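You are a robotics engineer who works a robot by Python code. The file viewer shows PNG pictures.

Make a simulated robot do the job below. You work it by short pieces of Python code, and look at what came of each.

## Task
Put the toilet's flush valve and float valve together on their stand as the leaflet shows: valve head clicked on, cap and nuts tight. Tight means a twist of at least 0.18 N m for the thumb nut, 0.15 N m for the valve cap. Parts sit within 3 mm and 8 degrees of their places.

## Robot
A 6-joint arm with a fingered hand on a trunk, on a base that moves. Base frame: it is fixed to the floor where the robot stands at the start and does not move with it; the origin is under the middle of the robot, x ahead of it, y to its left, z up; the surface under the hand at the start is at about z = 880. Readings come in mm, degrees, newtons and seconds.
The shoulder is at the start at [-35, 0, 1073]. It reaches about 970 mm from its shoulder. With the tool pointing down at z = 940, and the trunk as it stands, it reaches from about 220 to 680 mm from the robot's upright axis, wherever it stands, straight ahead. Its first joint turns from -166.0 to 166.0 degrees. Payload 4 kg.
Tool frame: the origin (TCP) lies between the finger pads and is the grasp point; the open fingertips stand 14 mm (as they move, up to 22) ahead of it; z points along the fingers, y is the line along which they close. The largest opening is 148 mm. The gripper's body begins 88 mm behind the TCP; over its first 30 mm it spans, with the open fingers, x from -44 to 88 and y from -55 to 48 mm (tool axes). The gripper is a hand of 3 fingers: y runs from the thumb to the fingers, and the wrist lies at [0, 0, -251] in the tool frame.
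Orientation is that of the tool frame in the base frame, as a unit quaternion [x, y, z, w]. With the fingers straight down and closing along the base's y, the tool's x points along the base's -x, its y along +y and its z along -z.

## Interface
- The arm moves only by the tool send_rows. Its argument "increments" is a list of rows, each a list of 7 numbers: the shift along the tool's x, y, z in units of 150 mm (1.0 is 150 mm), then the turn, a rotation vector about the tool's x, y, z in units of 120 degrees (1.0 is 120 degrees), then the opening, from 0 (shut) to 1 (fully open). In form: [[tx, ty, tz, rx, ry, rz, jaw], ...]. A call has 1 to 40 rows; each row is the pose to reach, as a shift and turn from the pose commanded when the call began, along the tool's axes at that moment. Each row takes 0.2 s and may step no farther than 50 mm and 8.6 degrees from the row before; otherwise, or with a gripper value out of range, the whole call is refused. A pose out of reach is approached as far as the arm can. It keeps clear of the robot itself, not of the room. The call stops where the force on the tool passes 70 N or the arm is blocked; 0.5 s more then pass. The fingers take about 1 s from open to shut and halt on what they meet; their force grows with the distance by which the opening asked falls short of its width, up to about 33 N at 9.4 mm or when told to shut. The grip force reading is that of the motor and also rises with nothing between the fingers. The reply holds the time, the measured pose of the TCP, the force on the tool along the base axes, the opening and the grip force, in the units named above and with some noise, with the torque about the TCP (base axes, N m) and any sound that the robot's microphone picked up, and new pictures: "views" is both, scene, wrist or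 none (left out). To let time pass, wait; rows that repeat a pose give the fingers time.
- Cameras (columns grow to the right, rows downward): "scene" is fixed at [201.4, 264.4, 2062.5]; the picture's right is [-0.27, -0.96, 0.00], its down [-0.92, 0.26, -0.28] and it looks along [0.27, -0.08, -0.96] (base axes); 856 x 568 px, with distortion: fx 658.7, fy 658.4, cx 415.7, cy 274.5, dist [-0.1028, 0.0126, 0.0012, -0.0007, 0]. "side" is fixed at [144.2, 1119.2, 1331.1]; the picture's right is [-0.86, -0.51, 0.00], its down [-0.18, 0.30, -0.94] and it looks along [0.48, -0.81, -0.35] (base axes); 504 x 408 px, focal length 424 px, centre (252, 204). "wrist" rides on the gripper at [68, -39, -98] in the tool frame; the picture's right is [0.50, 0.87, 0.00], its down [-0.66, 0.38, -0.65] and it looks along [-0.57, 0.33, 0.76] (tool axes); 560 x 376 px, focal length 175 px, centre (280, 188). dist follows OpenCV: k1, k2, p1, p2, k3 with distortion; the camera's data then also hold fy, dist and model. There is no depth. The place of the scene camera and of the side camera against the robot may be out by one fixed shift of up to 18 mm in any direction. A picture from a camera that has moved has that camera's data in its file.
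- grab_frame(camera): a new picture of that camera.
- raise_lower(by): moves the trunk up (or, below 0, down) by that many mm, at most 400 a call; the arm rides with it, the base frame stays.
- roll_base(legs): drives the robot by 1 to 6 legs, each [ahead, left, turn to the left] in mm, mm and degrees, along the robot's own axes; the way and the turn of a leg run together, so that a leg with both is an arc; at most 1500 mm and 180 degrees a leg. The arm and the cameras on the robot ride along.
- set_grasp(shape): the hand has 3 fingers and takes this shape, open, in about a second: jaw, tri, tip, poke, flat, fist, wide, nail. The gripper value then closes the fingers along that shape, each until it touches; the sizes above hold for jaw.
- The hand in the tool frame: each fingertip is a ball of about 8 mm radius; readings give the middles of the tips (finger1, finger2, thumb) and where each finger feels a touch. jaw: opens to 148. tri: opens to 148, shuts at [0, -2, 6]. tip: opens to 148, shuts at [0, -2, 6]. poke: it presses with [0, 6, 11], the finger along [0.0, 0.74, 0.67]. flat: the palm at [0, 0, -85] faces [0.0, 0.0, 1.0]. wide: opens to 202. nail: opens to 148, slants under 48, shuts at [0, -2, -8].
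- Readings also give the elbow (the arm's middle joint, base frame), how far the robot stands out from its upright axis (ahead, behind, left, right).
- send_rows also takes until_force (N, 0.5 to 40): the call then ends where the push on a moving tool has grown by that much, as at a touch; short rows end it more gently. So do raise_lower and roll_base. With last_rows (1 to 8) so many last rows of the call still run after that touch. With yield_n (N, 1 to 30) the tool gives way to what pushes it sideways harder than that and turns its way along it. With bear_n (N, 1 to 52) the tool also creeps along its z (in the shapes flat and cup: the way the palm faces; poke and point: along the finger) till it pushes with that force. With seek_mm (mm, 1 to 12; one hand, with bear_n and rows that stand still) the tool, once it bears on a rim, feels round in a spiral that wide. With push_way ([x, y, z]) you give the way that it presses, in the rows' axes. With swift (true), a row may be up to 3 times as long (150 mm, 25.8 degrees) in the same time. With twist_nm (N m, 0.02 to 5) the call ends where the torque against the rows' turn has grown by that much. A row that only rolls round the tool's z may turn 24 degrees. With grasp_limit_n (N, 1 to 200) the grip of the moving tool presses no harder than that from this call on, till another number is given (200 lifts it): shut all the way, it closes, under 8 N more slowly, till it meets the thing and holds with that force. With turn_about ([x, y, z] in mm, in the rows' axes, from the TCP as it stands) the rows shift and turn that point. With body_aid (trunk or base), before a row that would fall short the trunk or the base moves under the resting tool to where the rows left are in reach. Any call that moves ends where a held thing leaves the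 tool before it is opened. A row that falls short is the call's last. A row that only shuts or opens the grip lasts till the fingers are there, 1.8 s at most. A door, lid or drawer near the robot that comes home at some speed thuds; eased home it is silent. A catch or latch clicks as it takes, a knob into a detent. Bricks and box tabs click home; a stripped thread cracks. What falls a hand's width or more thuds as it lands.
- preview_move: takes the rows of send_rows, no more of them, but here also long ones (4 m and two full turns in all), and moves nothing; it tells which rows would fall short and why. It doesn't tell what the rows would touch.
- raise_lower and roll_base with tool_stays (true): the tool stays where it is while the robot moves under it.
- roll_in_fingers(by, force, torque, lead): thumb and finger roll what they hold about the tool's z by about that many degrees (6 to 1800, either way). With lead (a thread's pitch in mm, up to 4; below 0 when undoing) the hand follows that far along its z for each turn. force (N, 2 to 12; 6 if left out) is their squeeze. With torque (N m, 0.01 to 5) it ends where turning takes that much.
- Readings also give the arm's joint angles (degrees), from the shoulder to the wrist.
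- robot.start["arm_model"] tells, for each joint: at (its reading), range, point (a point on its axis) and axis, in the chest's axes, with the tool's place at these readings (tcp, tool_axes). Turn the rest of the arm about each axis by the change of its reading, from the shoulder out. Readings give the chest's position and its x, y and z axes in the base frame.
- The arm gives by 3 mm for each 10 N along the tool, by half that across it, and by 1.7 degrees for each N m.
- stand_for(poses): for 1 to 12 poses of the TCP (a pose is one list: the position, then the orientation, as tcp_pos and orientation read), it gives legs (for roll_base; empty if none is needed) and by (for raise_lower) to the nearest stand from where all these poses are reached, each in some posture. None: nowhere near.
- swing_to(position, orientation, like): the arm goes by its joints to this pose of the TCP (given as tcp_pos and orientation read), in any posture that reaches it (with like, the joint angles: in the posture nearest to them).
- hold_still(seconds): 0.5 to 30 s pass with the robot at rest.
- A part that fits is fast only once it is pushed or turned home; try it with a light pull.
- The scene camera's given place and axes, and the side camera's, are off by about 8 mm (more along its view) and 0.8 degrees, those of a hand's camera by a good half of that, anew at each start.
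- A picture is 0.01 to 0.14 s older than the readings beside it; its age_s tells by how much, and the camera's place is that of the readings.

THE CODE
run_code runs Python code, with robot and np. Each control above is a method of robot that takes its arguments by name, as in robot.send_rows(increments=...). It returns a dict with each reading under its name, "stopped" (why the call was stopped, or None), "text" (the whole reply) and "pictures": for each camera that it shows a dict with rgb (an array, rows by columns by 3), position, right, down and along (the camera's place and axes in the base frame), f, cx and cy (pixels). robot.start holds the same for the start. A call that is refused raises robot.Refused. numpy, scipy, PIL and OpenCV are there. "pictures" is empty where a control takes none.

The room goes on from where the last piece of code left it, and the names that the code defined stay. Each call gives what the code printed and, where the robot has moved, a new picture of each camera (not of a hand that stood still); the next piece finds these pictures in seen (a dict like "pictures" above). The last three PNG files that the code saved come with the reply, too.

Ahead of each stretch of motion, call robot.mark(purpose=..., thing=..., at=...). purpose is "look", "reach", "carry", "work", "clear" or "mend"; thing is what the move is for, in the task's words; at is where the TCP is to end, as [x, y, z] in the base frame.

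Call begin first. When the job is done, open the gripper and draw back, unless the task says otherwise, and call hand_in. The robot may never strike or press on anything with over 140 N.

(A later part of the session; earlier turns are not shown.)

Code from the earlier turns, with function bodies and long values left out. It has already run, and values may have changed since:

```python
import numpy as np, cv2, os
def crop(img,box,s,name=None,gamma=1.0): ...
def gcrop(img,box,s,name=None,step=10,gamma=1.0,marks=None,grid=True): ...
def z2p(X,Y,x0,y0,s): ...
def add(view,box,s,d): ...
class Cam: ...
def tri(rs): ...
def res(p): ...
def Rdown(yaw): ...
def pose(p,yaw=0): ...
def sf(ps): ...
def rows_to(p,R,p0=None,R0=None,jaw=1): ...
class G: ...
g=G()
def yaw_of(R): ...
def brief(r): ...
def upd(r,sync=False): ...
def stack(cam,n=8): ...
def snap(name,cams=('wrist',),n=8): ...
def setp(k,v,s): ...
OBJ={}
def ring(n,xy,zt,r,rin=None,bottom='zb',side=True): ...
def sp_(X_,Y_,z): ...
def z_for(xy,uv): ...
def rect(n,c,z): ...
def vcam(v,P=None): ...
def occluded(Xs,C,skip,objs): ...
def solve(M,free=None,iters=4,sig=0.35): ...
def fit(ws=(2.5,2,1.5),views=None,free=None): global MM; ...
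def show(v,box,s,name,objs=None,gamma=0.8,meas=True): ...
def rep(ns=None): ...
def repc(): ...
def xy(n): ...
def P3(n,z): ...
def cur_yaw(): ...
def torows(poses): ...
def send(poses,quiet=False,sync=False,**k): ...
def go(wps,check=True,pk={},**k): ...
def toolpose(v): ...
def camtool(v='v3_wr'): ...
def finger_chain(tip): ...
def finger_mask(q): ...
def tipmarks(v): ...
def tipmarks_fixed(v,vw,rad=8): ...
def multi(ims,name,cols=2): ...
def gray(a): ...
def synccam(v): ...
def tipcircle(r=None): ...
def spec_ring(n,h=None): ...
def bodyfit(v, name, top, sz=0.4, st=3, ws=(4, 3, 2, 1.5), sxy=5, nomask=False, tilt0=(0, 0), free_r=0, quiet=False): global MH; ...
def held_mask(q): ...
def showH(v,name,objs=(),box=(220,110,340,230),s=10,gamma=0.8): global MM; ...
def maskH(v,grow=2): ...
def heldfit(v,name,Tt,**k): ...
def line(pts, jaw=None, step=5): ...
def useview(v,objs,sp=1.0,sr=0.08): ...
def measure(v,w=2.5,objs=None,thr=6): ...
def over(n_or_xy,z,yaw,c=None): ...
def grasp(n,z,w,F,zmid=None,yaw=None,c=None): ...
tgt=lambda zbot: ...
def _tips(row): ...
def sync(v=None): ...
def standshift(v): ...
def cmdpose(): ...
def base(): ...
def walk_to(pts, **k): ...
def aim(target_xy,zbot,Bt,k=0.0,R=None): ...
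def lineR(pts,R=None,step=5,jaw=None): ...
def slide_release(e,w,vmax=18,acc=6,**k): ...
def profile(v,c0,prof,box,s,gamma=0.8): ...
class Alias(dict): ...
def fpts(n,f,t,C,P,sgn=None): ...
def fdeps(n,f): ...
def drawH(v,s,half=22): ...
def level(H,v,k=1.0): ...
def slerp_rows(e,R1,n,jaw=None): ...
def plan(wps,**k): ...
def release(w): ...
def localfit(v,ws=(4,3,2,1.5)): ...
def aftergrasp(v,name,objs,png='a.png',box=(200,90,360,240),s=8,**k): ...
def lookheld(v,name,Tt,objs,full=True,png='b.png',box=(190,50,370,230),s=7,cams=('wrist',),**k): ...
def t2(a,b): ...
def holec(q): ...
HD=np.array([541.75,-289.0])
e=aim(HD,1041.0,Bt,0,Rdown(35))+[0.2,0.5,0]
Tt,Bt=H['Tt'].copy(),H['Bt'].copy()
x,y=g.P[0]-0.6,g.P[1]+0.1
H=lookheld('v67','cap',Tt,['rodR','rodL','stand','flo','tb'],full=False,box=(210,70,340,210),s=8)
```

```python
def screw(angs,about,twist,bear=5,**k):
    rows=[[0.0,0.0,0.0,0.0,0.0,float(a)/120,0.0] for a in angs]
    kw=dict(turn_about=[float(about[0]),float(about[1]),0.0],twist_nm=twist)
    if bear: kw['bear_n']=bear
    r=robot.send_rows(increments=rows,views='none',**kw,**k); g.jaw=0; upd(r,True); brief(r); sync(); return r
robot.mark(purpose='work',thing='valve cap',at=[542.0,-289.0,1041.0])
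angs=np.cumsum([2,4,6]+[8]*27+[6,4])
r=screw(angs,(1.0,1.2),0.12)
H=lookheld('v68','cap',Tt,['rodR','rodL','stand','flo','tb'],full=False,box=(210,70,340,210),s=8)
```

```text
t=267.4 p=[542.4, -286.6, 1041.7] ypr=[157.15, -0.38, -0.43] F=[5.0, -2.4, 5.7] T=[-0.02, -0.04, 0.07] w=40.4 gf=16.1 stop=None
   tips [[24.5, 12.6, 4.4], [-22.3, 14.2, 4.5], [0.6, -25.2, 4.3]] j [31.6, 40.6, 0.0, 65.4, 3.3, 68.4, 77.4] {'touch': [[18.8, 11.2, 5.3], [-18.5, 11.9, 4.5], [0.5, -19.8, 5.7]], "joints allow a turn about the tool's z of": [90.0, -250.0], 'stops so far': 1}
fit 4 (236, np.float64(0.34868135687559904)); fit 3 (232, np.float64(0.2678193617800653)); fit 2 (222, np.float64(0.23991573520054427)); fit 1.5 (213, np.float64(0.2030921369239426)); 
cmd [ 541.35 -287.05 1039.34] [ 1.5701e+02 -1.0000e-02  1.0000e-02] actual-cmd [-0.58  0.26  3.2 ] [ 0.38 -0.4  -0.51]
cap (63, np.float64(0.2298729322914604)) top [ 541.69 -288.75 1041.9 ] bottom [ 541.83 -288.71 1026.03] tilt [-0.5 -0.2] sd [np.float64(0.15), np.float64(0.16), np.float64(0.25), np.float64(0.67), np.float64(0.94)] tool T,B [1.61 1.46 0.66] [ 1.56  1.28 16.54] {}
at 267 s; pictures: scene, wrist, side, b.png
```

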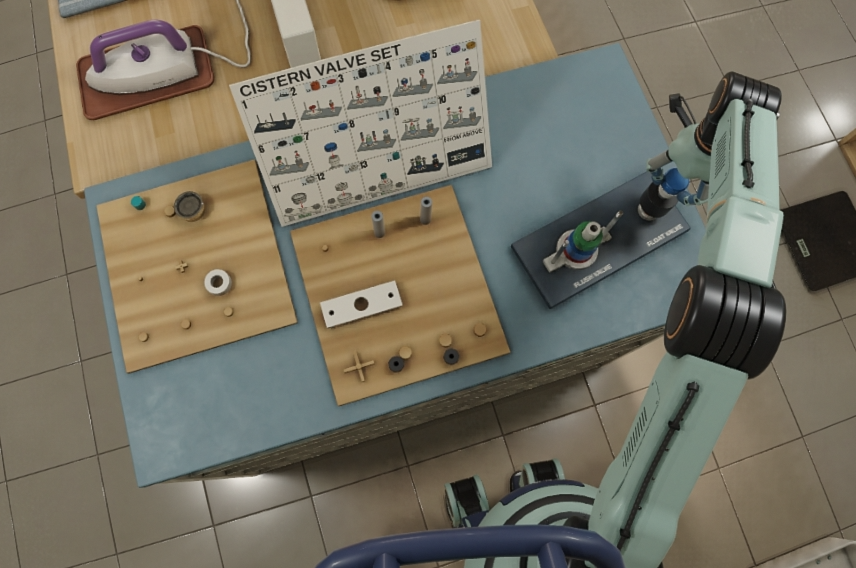

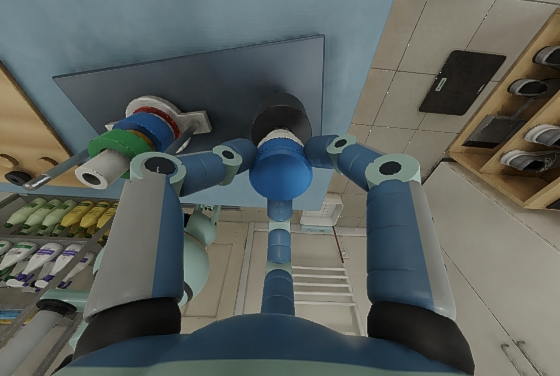

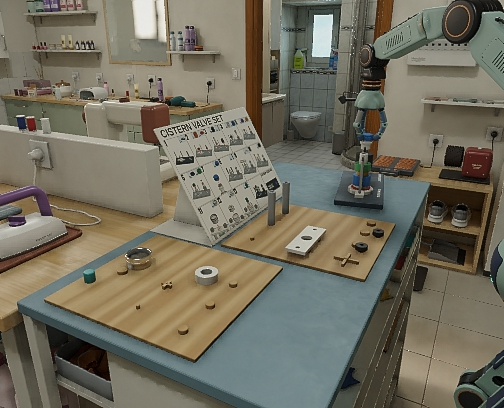

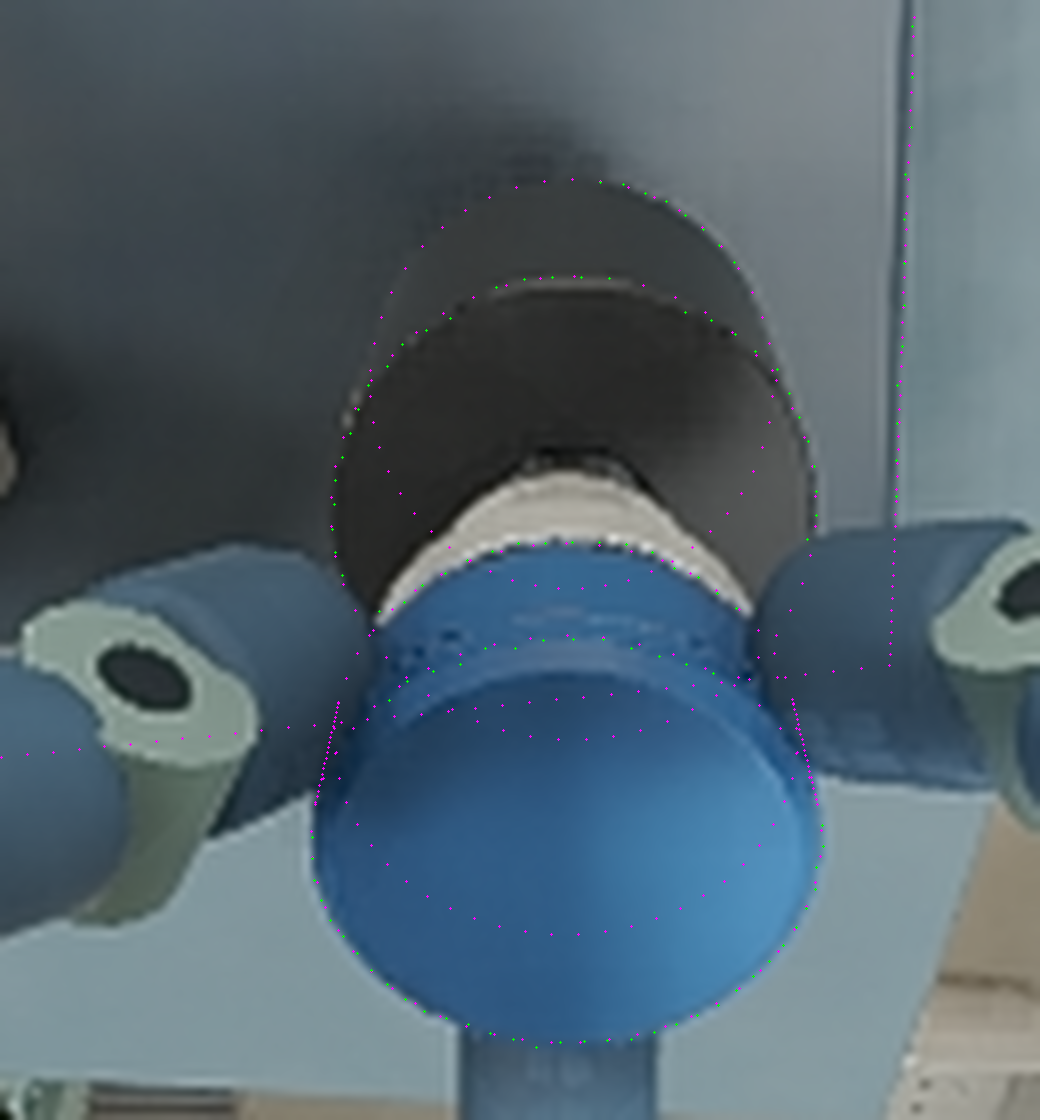

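```python
def screw(angs,about,twist,bear=5,shift=(0,0,0),**k):
    s=g.R.inv().apply(np.array(shift,float))/150
    rows=[[*[float(v) for v in s*min(1,(i+1)/3)],0.0,0.0,float(a)/120,0.0] for i,a in enumerate(angs)]
    kw=dict(turn_about=[float(about[0]),float(about[1]),0.0],twist_nm=twist)
    if bear: kw['bear_n']=bear
    r=robot.send_rows(increments=rows,views='none',**kw,**k); g.jaw=0; upd(r,True); brief(r); sync(); return r
angs=np.cumsum([2,3]+[4]*20+[3,2])
r=screw(angs,(1.3,1.2),0.17,bear=4,shift=(0.6,-0.3,0))
H=lookheld('v69','cap',Tt,['rodR','rodL','stand','flo','tb'],full=False,box=(210,70,340,210),s=8)
```

```text
t=272.6 p=[543.8, -288.6, 1043.0] ypr=[66.9, -0.13, -0.19] F=[1.1, -2.9, 4.9] T=[-0.01, -0.01, 0.04] w=40.5 gf=15.9 stop=None
   tips [[23.5, 12.7, 5.6], [-22.3, 14.2, 4.5], [0.6, -25.2, 4.3]] j [31.6, 41.2, 0.0, 64.3, 3.2, 69.1, 167.7] {'touch': [[18.8, 11.5, 5.6], [-18.7, 11.3, 5.4], [0.0, -20.2, 5.0]], "joints allow a turn about the tool's z of": [0.0, -340.0], 'stops so far': 1}
fit 4 (111, np.float64(0.2052619142566941)); fit 3 (100, np.float64(0.1689655565545199)); fit 2 (98, np.float64(0.16207221495720348)); fit 1.5 (98, np.float64(0.1618233751111)); 
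cmd [ 544.2  -288.26 1039.68] [ 6.699e+01 -1.000e-02  1.000e-02] actual-cmd [-0.82  0.09  1.87] [ 0.13 -0.03 -0.32]
cap (62, np.float64(0.32247861526515087)) top [ 541.85 -288.81 1040.8 ] bottom [ 541.57 -288.91 1024.92] tilt [1.  0.4] sd [np.float64(0.18), np.float64(0.16), np.float64(0.27), np.float64(1.07), np.float64(0.62)] tool T,B [1.18 1.15 0.75] [ 1.31  1.42 16.63] {}
at 273 s; pictures: scene, wrist, side, b.png
```

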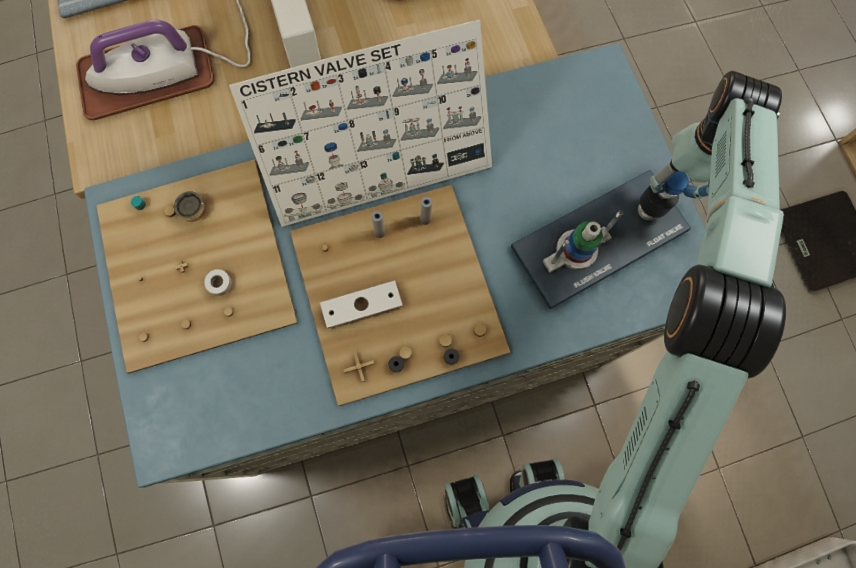

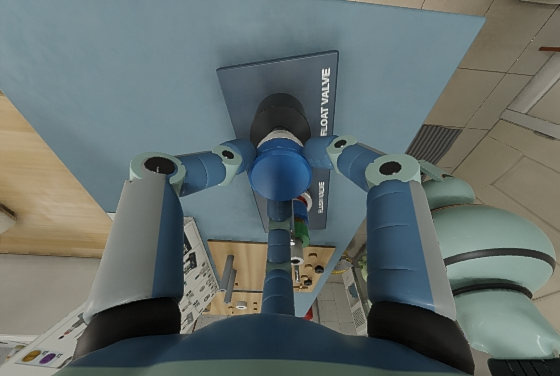

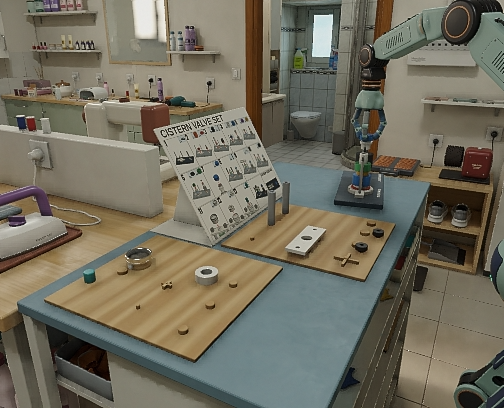

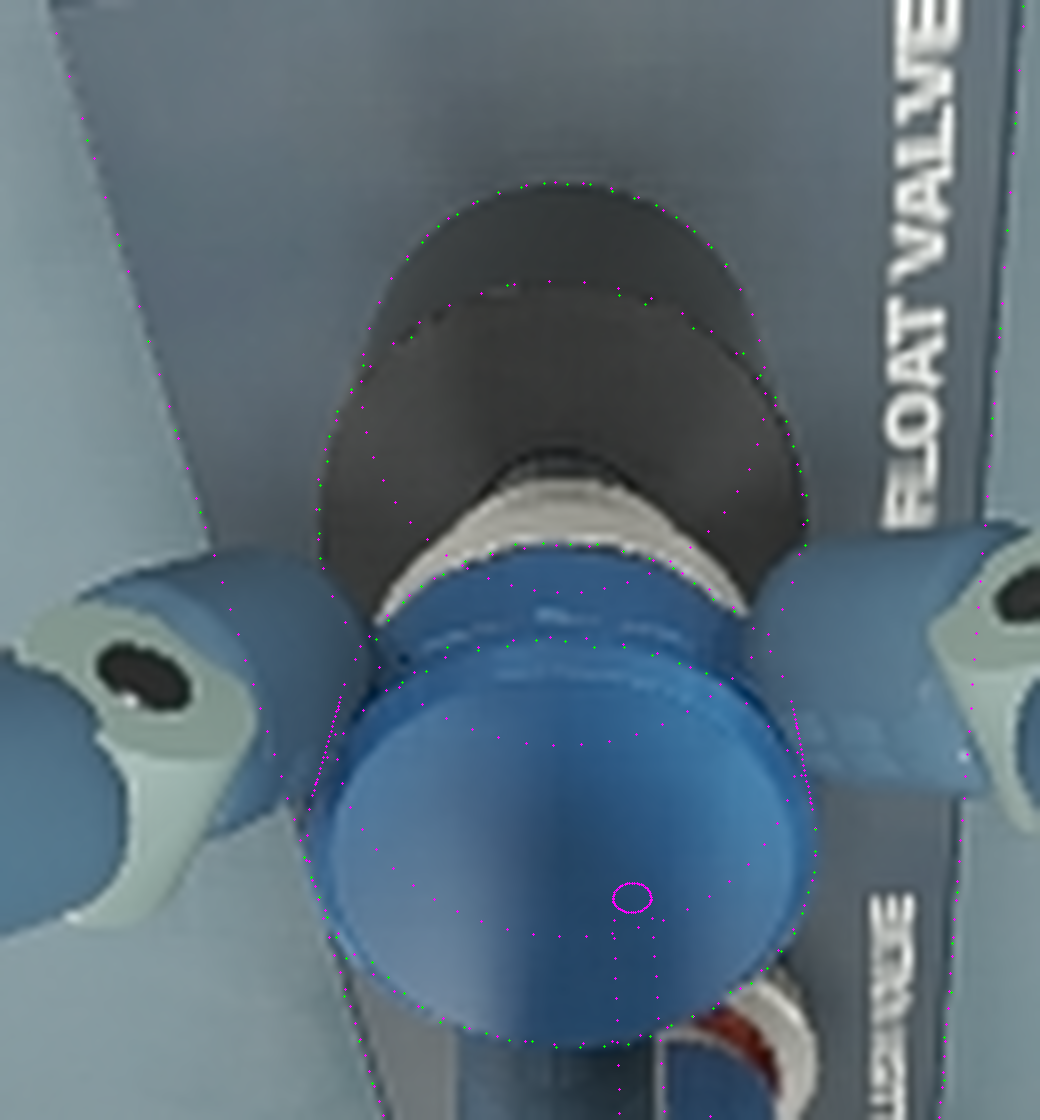

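```python
def rewind(total,w,newP,F,step=23.0):
    # open, roll back counter-clockwise by total degrees (re-centring in the first rows), shut again
    d=g.R.inv().apply(np.array(newP)-g.P)/150; d=[float(v) for v in d]
    rows=[[0,0,0,0,0,0,w/148]]
    inc=[4,8,15]; tail=[15,8,3]; rest=total-sum(inc)-sum(tail); n=int(np.ceil(rest/step)); inc+=[rest/n]*n+tail
    for i,a in enumerate(np.cumsum(inc)):
        f=min(1,(i+1)/2); rows.append([d[0]*f,d[1]*f,d[2]*f,0,0,-float(a)/120,w/148])
    rows.append(rows[-1][:6]+[0])
    r=robot.send_rows(increments=rows,views='none',grasp_limit_n=F); g.jaw=0; upd(r,True); brief(r); sync(); return r
HD=np.array([541.8,-288.85])
newP=over(HD,1041.0,35,np.array([0.2,0.2]))
r=rewind(328,55,newP,16)
H=lookheld('v70','cap',Tt,['rodR','rodL','stand','flo','tb'],full=False,box=(210,70,340,210),s=8)
```

```text
t=279.3 p=[541.9, -287.6, 1040.1] ypr=[35.28, 0.14, 0.07] F=[-0.3, 0.8, 0.2] T=[-0.05, -0.01, 0.04] w=39.5 gf=11.4 stop=None
   tips [[22.1, 13.4, 5.8], [-23.8, 14.3, 5.3], [-0.1, -27.5, 3.8]] j [31.8, 41.2, 0.0, 64.4, 3.3, 69.4, -160.7] {'touch': [[17.4, 10.4, 5.6], [-19.9, 11.0, 5.2], [-0.3, -22.0, 4.9]], "joints allow a turn about the tool's z of": [330.0, -10.0], 'stops so far': 1}
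fit 4 (137, np.float64(0.2214433456811038)); fit 3 (135, np.float64(0.2373586641597108)); fit 2 (133, np.float64(0.22982277347183147)); fit 1.5 (133, np.float64(0.22188110897011123)); 
cmd [ 542.22 -288.88 1041.08] [ 3.501e+01 -1.000e-02  1.000e-02] actual-cmd [-0.6   0.44 -0.91] [ 0.19  0.17 -0.03]
cap (64, np.float64(0.37193805702003335)) top [ 541.77 -288.58 1039.97] bottom [ 541.97 -288.67 1024.1 ] tilt [-0.7  0.3] sd [np.float64(0.17), np.float64(0.15), np.float64(0.27), np.float64(0.97), np.float64(0.54)] tool T,B [-0.05 -0.2   0.19] [-0.2  -0.42 16.07] {}
at 279 s; pictures: scene, wrist, side, b.png
```

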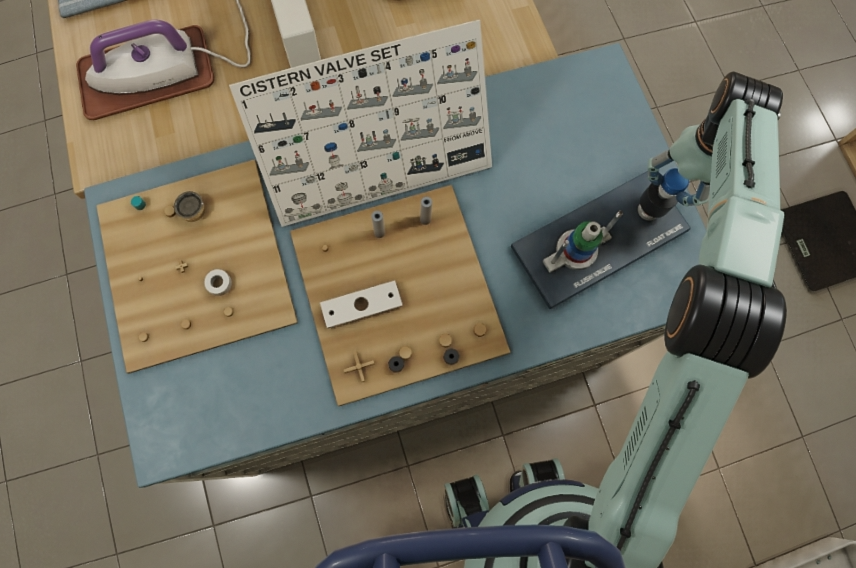

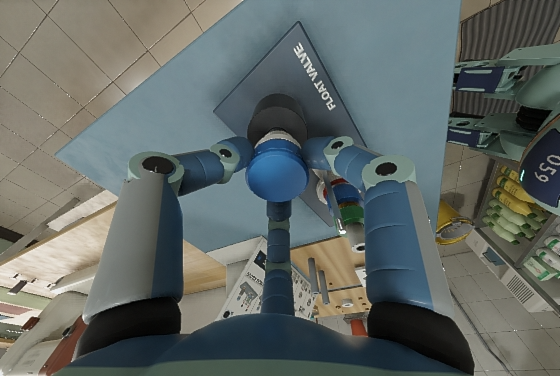

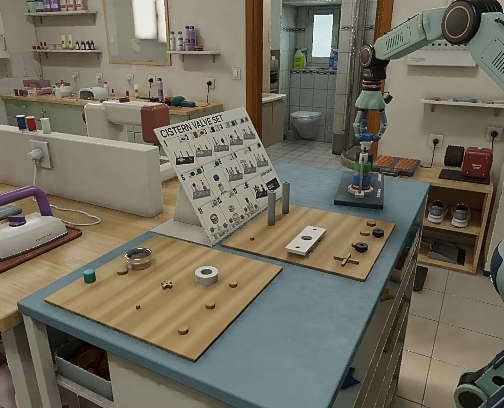

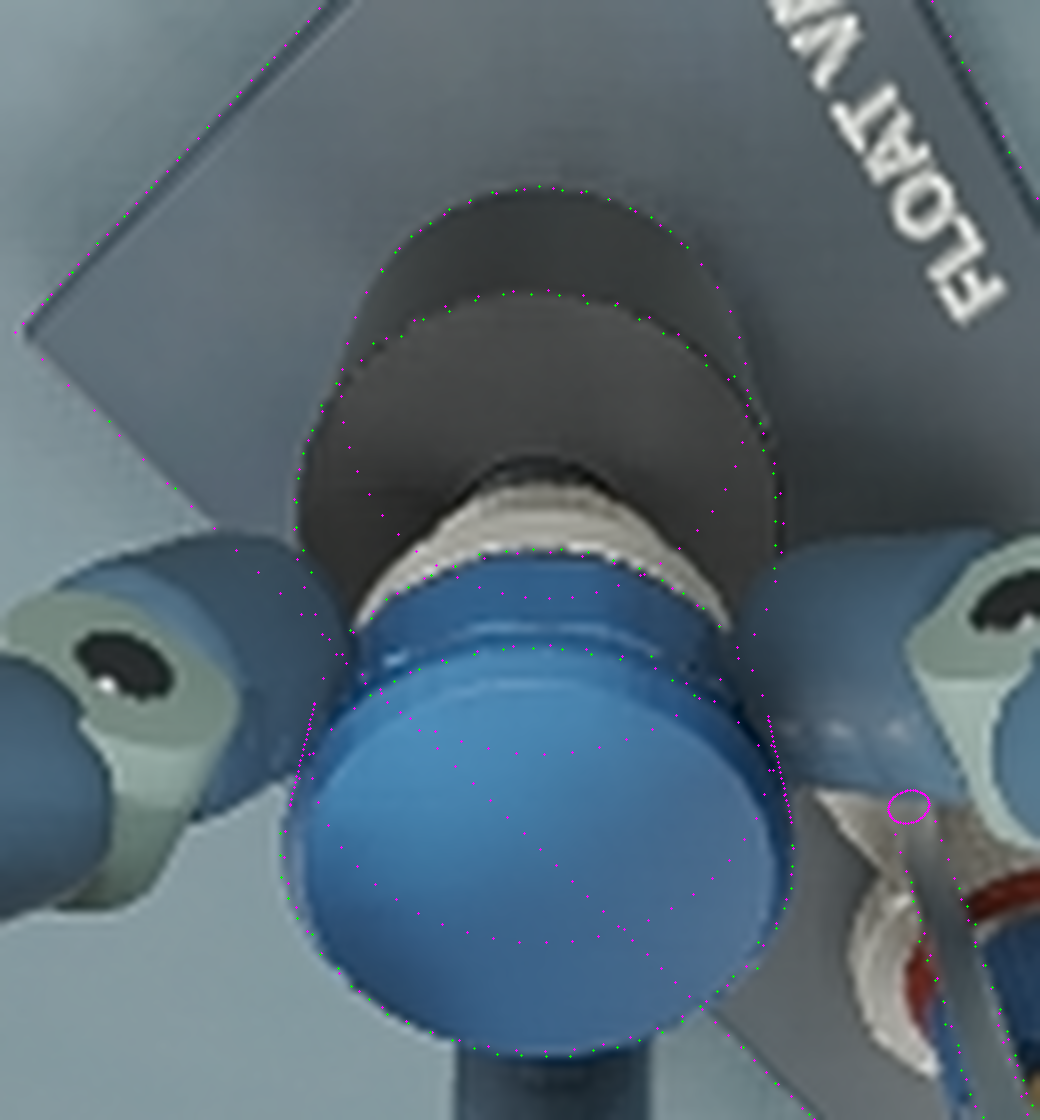

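```python
Tt=H['Tt'].copy()
angs=np.cumsum([2,4]+[5]*38)
r=screw(angs,(0.0,-0.2),0.17,bear=3)
H=lookheld('v71','cap',Tt,['rodR','rodL','stand','flo','tb'],full=False,box=(210,70,340,210),s=8)
```

```text
t=287.7 p=[542.3, -287.3, 1038.3] ypr=[-160.89, -0.25, -0.07] F=[3.4, 3.4, 1.8] T=[-0.02, -0.03, 0.07] w=39.7 gf=15.9 stop=None
   tips [[22.2, 13.9, 5.2], [-22.2, 13.6, 4.9], [0.7, -25.6, 5.0]] j [31.7, 41.2, 0.0, 64.7, 3.5, 68.8, 35.3] {'touch': [[18.1, 12.2, 5.7], [-18.5, 11.7, 5.3], [-0.1, -21.3, 4.8]], "joints allow a turn about the tool's z of": [130.0, -200.0], 'stops so far': 1}
fit 4 (143, np.float64(0.38912347233635813)); fit 3 (139, np.float64(0.3242260163151157)); fit 2 (134, np.float64(0.23398580117011553)); fit 1.5 (129, np.float64(0.21366156175544793)); 
cmd [ 542.2  -289.24 1037.31] [-1.61e+02  0.00e+00  1.00e-02] actual-cmd [-1.01  0.71  1.63] [ 0.04 -0.05 -0.08]
cap (64, np.float64(0.1600951315433472)) top [ 541.58 -289.21 1039.48] bottom [ 541.53 -289.05 1023.6 ] tilt [ 0.2 -0.6] sd [np.float64(0.14), np.float64(0.14), np.float64(0.23), np.float64(0.65), np.float64(0.63)] tool T,B [ 0.15  0.77 -0.54] [ 0.14  0.57 15.34] {}
at 288 s; pictures: scene, wrist, side, b.png
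```

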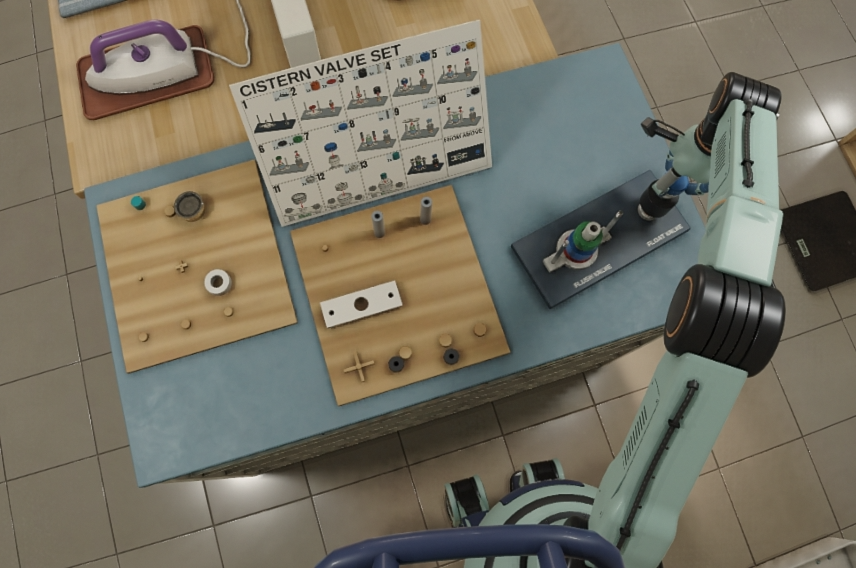

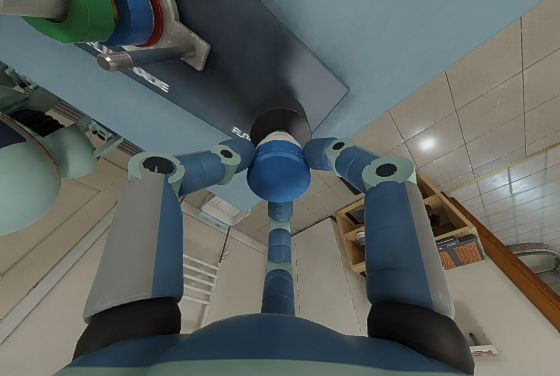

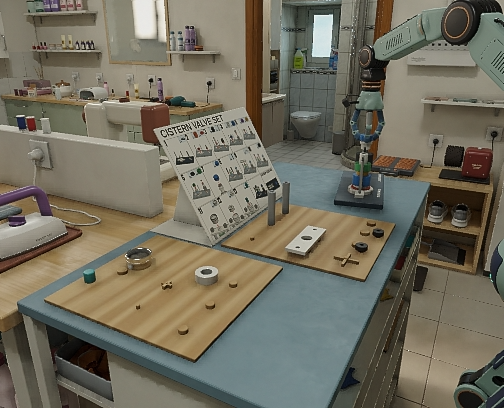

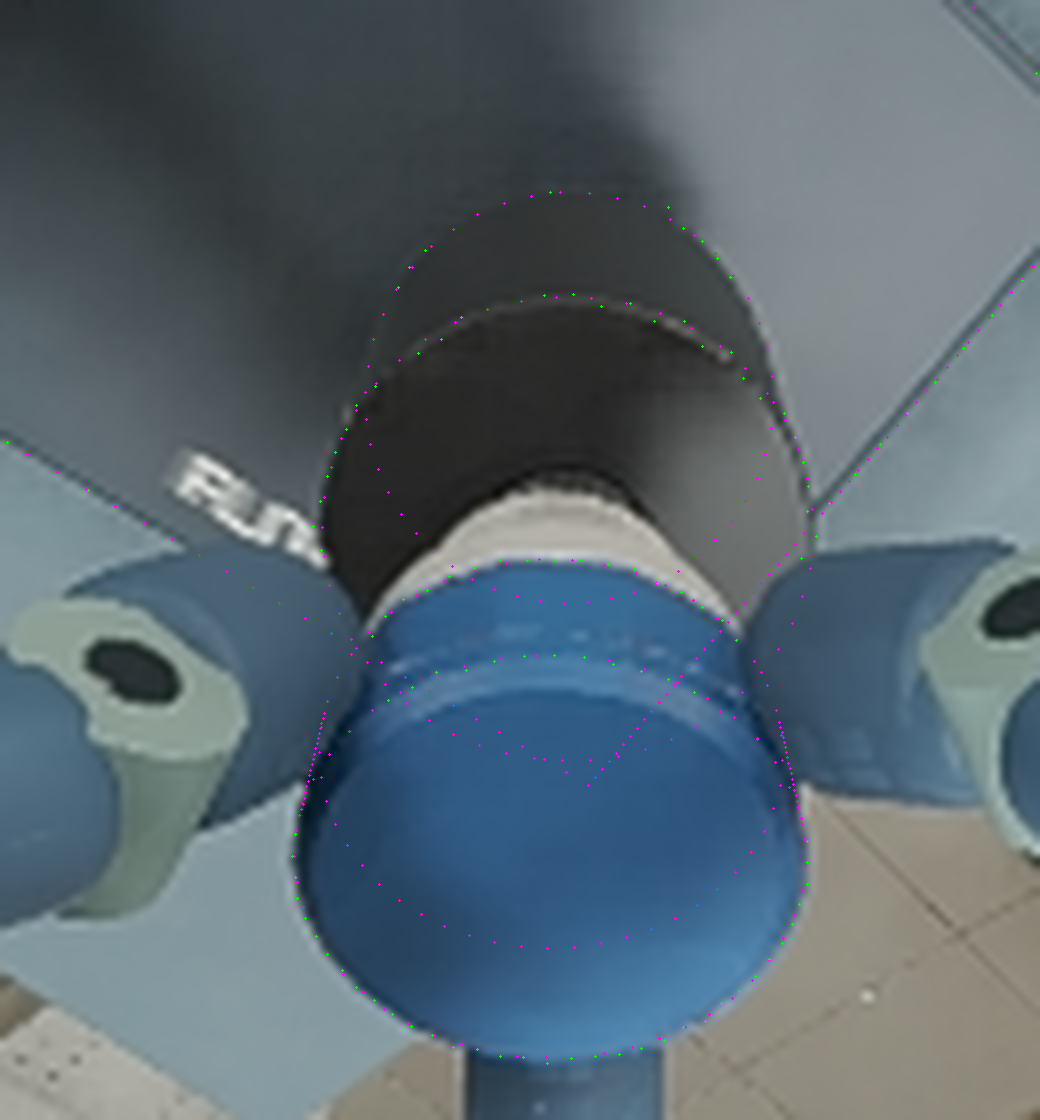

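```python
Tt=H['Tt'].copy()
angs=np.cumsum([2,3]+[4]*31+[2,1])
r=screw(angs,(0.0,0.2),0.17,bear=3,shift=(0.3,0.4,0))
H=lookheld('v72','cap',Tt,['rodR','rodL','stand','flo','tb'],full=False,box=(210,70,340,210),s=8)
```

```text
t=295.1 p=[541.7, -290.2, 1036.6] ypr=[66.84, 0.25, -0.03] F=[0.0, -0.3, 2.9] T=[-0.02, -0.01, 0.02] w=39.7 gf=16.0 stop=None
   tips [[22.2, 13.9, 5.2], [-22.2, 13.6, 4.9], [0.7, -25.6, 5.0]] j [31.7, 41.7, 0.0, 64.1, 3.3, 69.3, 167.7] {'touch': [[17.0, 12.0, 5.9], [-19.0, 11.9, 4.9], [0.0, -21.1, 5.3]], "joints allow a turn about the tool's z of": [0.0, -340.0], 'stops so far': 1}
fit 4 (117, np.float64(0.3111586609651071)); fit 3 (108, np.float64(0.2011092205838645)); fit 2 (107, np.float64(0.1972413088933241)); fit 1.5 (105, np.float64(0.19318663489021634)); 
cmd [ 542.74 -289.08 1036.66] [6.7e+01 1.0e-02 1.0e-02] actual-cmd [-0.52  0.07  0.96] [-0.19  0.29  0.05]
cap (64, np.float64(0.20037539171249244)) top [ 541.8  -288.69 1038.38] bottom [ 541.55 -288.86 1022.5 ] tilt [0.9 0.6] sd [np.float64(0.16), np.float64(0.15), np.float64(0.26), np.float64(0.89), np.float64(0.55)] tool T,B [-0.12  0.52 -0.75] [ 0.11  0.6  15.12] {}
at 295 s; pictures: scene, wrist, side, b.png
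```

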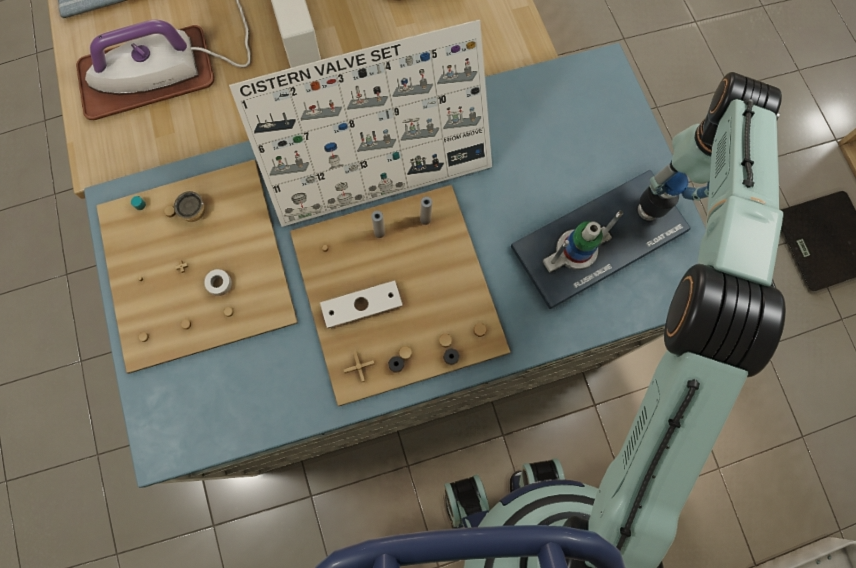

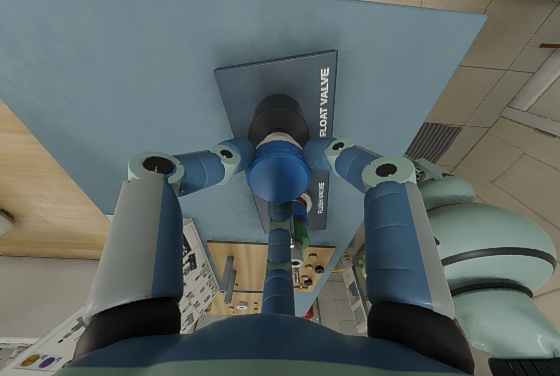

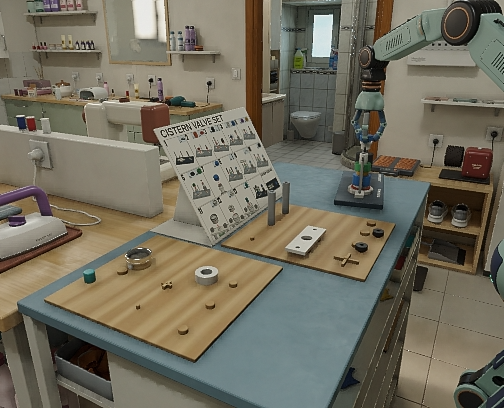

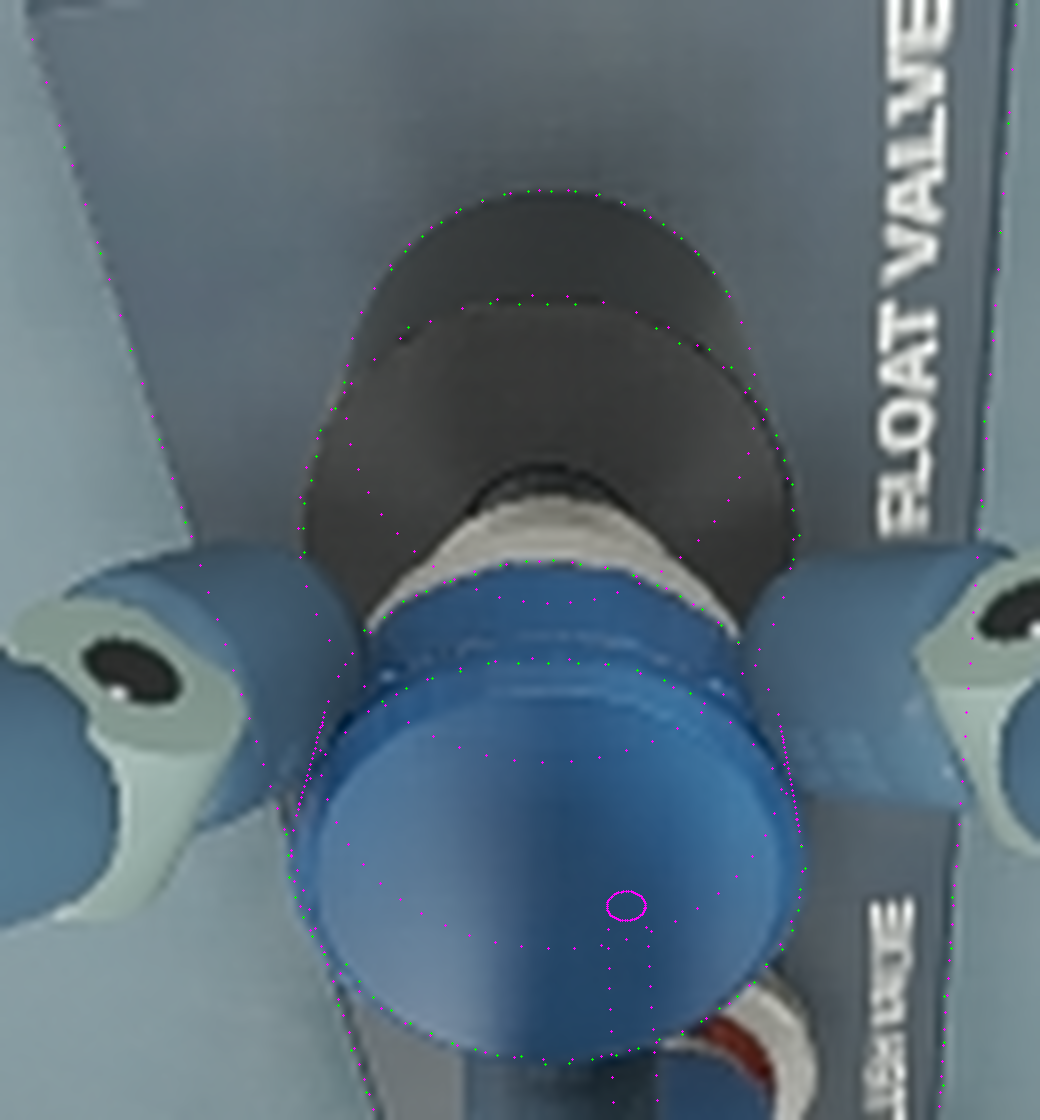

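```python
newP=over(HD,1038.3,35,np.array([0.2,0.2]))
r=rewind(328,55,newP,16)
angs=np.cumsum([1,2]+[3.5]*38)
r=screw(angs,(0.0,0.0),0.2,bear=3)
H=lookheld('v73','cap',np.array([0,0,-0.3]),['rodR','rodL','stand','flo','tb'],full=False,box=(210,70,340,210),s=8)
```

```text
t=301.0 p=[542.3, -289.6, 1038.4] ypr=[34.91, -0.04, 0.25] F=[0.6, 0.2, -0.7] T=[-0.03, 0.01, 0.02] w=39.5 gf=11.2 stop=None
   tips [[22.5, 13.5, 6.2], [-23.4, 14.5, 4.9], [0.4, -27.1, 5.0]] j [31.8, 41.3, 0.0, 64.6, 3.6, 69.0, -160.7] {'touch': [[17.4, 10.5, 6.0], [-19.5, 10.5, 4.8], [0.6, -22.5, 4.7]], "joints allow a turn about the tool's z of": [330.0, -10.0], 'stops so far': 1}
t=309.5 p=[542.8, -288.3, 1036.9] ypr=[-100.87, -0.23, -0.1] F=[2.0, 1.9, 2.1] T=[0.0, 0.05, 0.09] w=38.6 gf=16.3 stop=None
   tips [[23.6, 11.6, 4.9], [-22.6, 14.0, 5.3], [0.1, -26.3, 5.5]] j [31.7, 41.3, 0.0, 65.0, 3.5, 68.5, -24.6] {'touch': [[18.9, 10.0, 5.7], [-18.3, 10.3, 4.6], [0.6, -21.0, 6.0]], "joints allow a turn about the tool's z of": [190.0, -140.0], 'stops so far': 1}
fit 4 (54, np.float64(0.31109173918531746)); fit 3 (55, np.float64(0.34765470773965146)); fit 2 (55, np.float64(0.3559469897929183)); fit 1.5 (55, np.float64(0.28781907800377166)); 
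cmd [ 542.31 -288.84 1035.76] [-1.01e+02 -0.00e+00  1.00e-02] actual-cmd [-1.31  0.02  1.74] [ 0.08 -0.14 -0.05]
cap (65, np.float64(0.19651524578005503)) top [ 541.76 -288.51 1038.43] bottom [ 541.35 -288.46 1022.56] tilt [ 1.5 -0.2] sd [np.float64(0.14), np.float64(0.14), np.float64(0.23), np.float64(0.79), np.float64(0.48)] tool T,B [ 0.44  0.69 -0.93] [ 0.42  0.24 14.94] {}
at 309 s; pictures: scene, wrist, side, b.png
```

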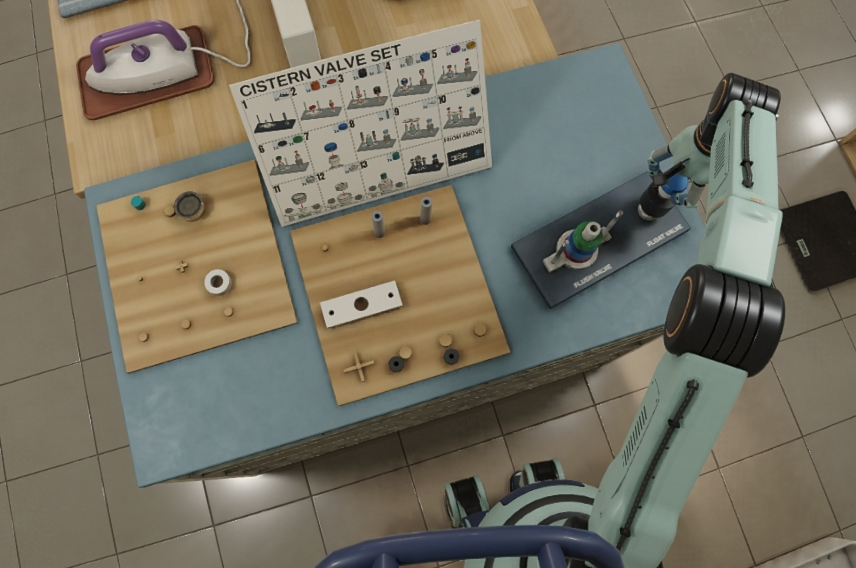

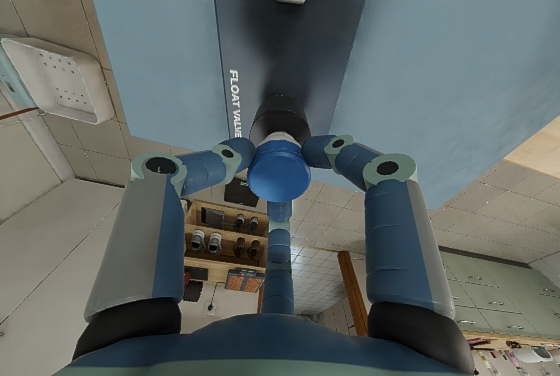

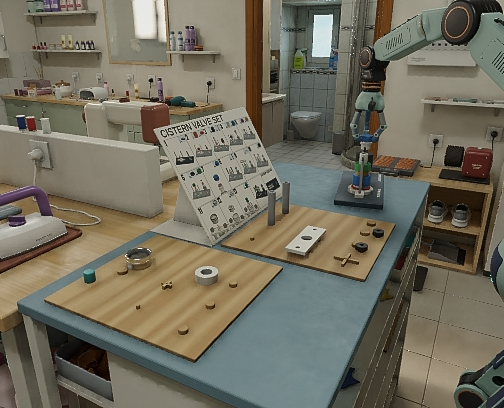

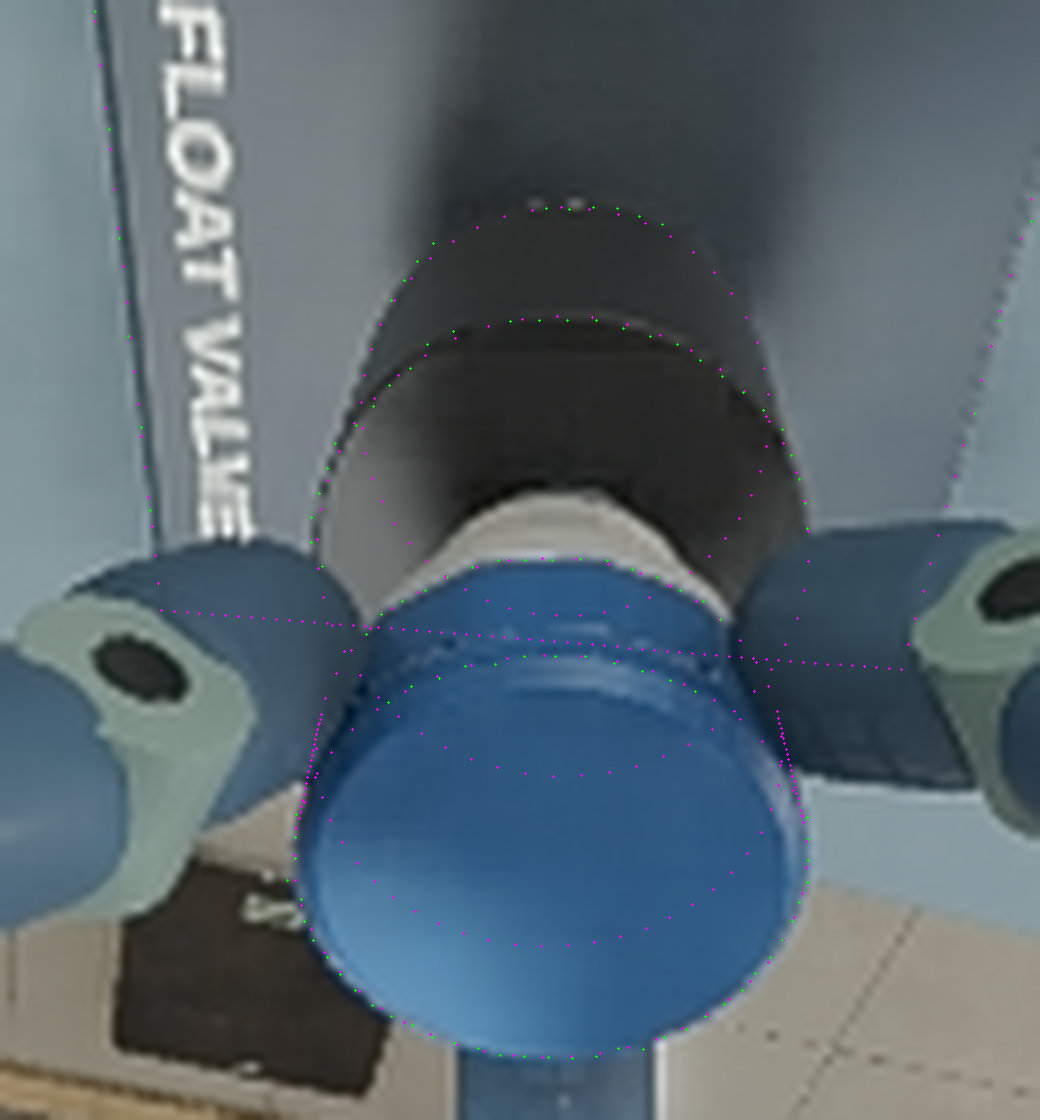

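```python
angs=np.cumsum([1]+[2]*30)
r=screw(angs,(0.1,0.1),0.15,bear=3,shift=(0.2,0.2,0))
H=lookheld('v74','cap',np.array([0.3,0.3,-0.9]),['rodR','rodL','stand','flo','tb'],full=False,box=(210,70,340,210),s=8)
```

```text
t=317.6 p=[544.1, -288.3, 1036.1] ypr=[-156.93, 0.14, 0.09] F=[1.5, -0.7, 0.8] T=[0.02, 0.03, 0.27] w=38.4 gf=16.6 stop=stopped in row 30: the torque grew by the amount asked; the commanded pose is now the measured one
   tips [[22.4, 11.9, 6.8], [-22.8, 13.7, 6.3], [0.1, -26.3, 5.5]] j [31.6, 41.6, 0.0, 64.3, 3.4, 69.1, 31.4] {'touch': [[18.5, 9.9, 5.9], [-18.6, 10.4, 5.0], [1.4, -22.0, 6.5]], "joints allow a turn about the tool's z of": [140.0, -200.0], 'stops so far': 1, 'stopped in row 30': 'the torque grew by the amount asked; the commanded pose is now the measured one'}
fit 4 (133, np.float64(0.5578721035523593)); fit 3 (130, np.float64(0.30609609649672864)); fit 2 (129, np.float64(0.21875224088290304)); fit 1.5 (125, np.float64(0.18825945225720808)); 
cmd [ 542.72 -288.38 1036.54] [-1.5726e+02  1.3000e-01  8.0000e-02] actual-cmd [-1.52 -0.49  0.59] [ 0.36  0.05 -0.01]
cap (64, np.float64(0.15903568786631278)) top [ 541.87 -289.06 1037.87] bottom [ 541.92 -288.89 1022.  ] tilt [-0.2 -0.6] sd [np.float64(0.14), np.float64(0.13), np.float64(0.23), np.float64(0.69), np.float64(0.55)] tool T,B [ 0.55  0.44 -0.74] [ 0.69  0.35 15.14] {}
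at 318 s; pictures: scene, wrist, side, b.png
```

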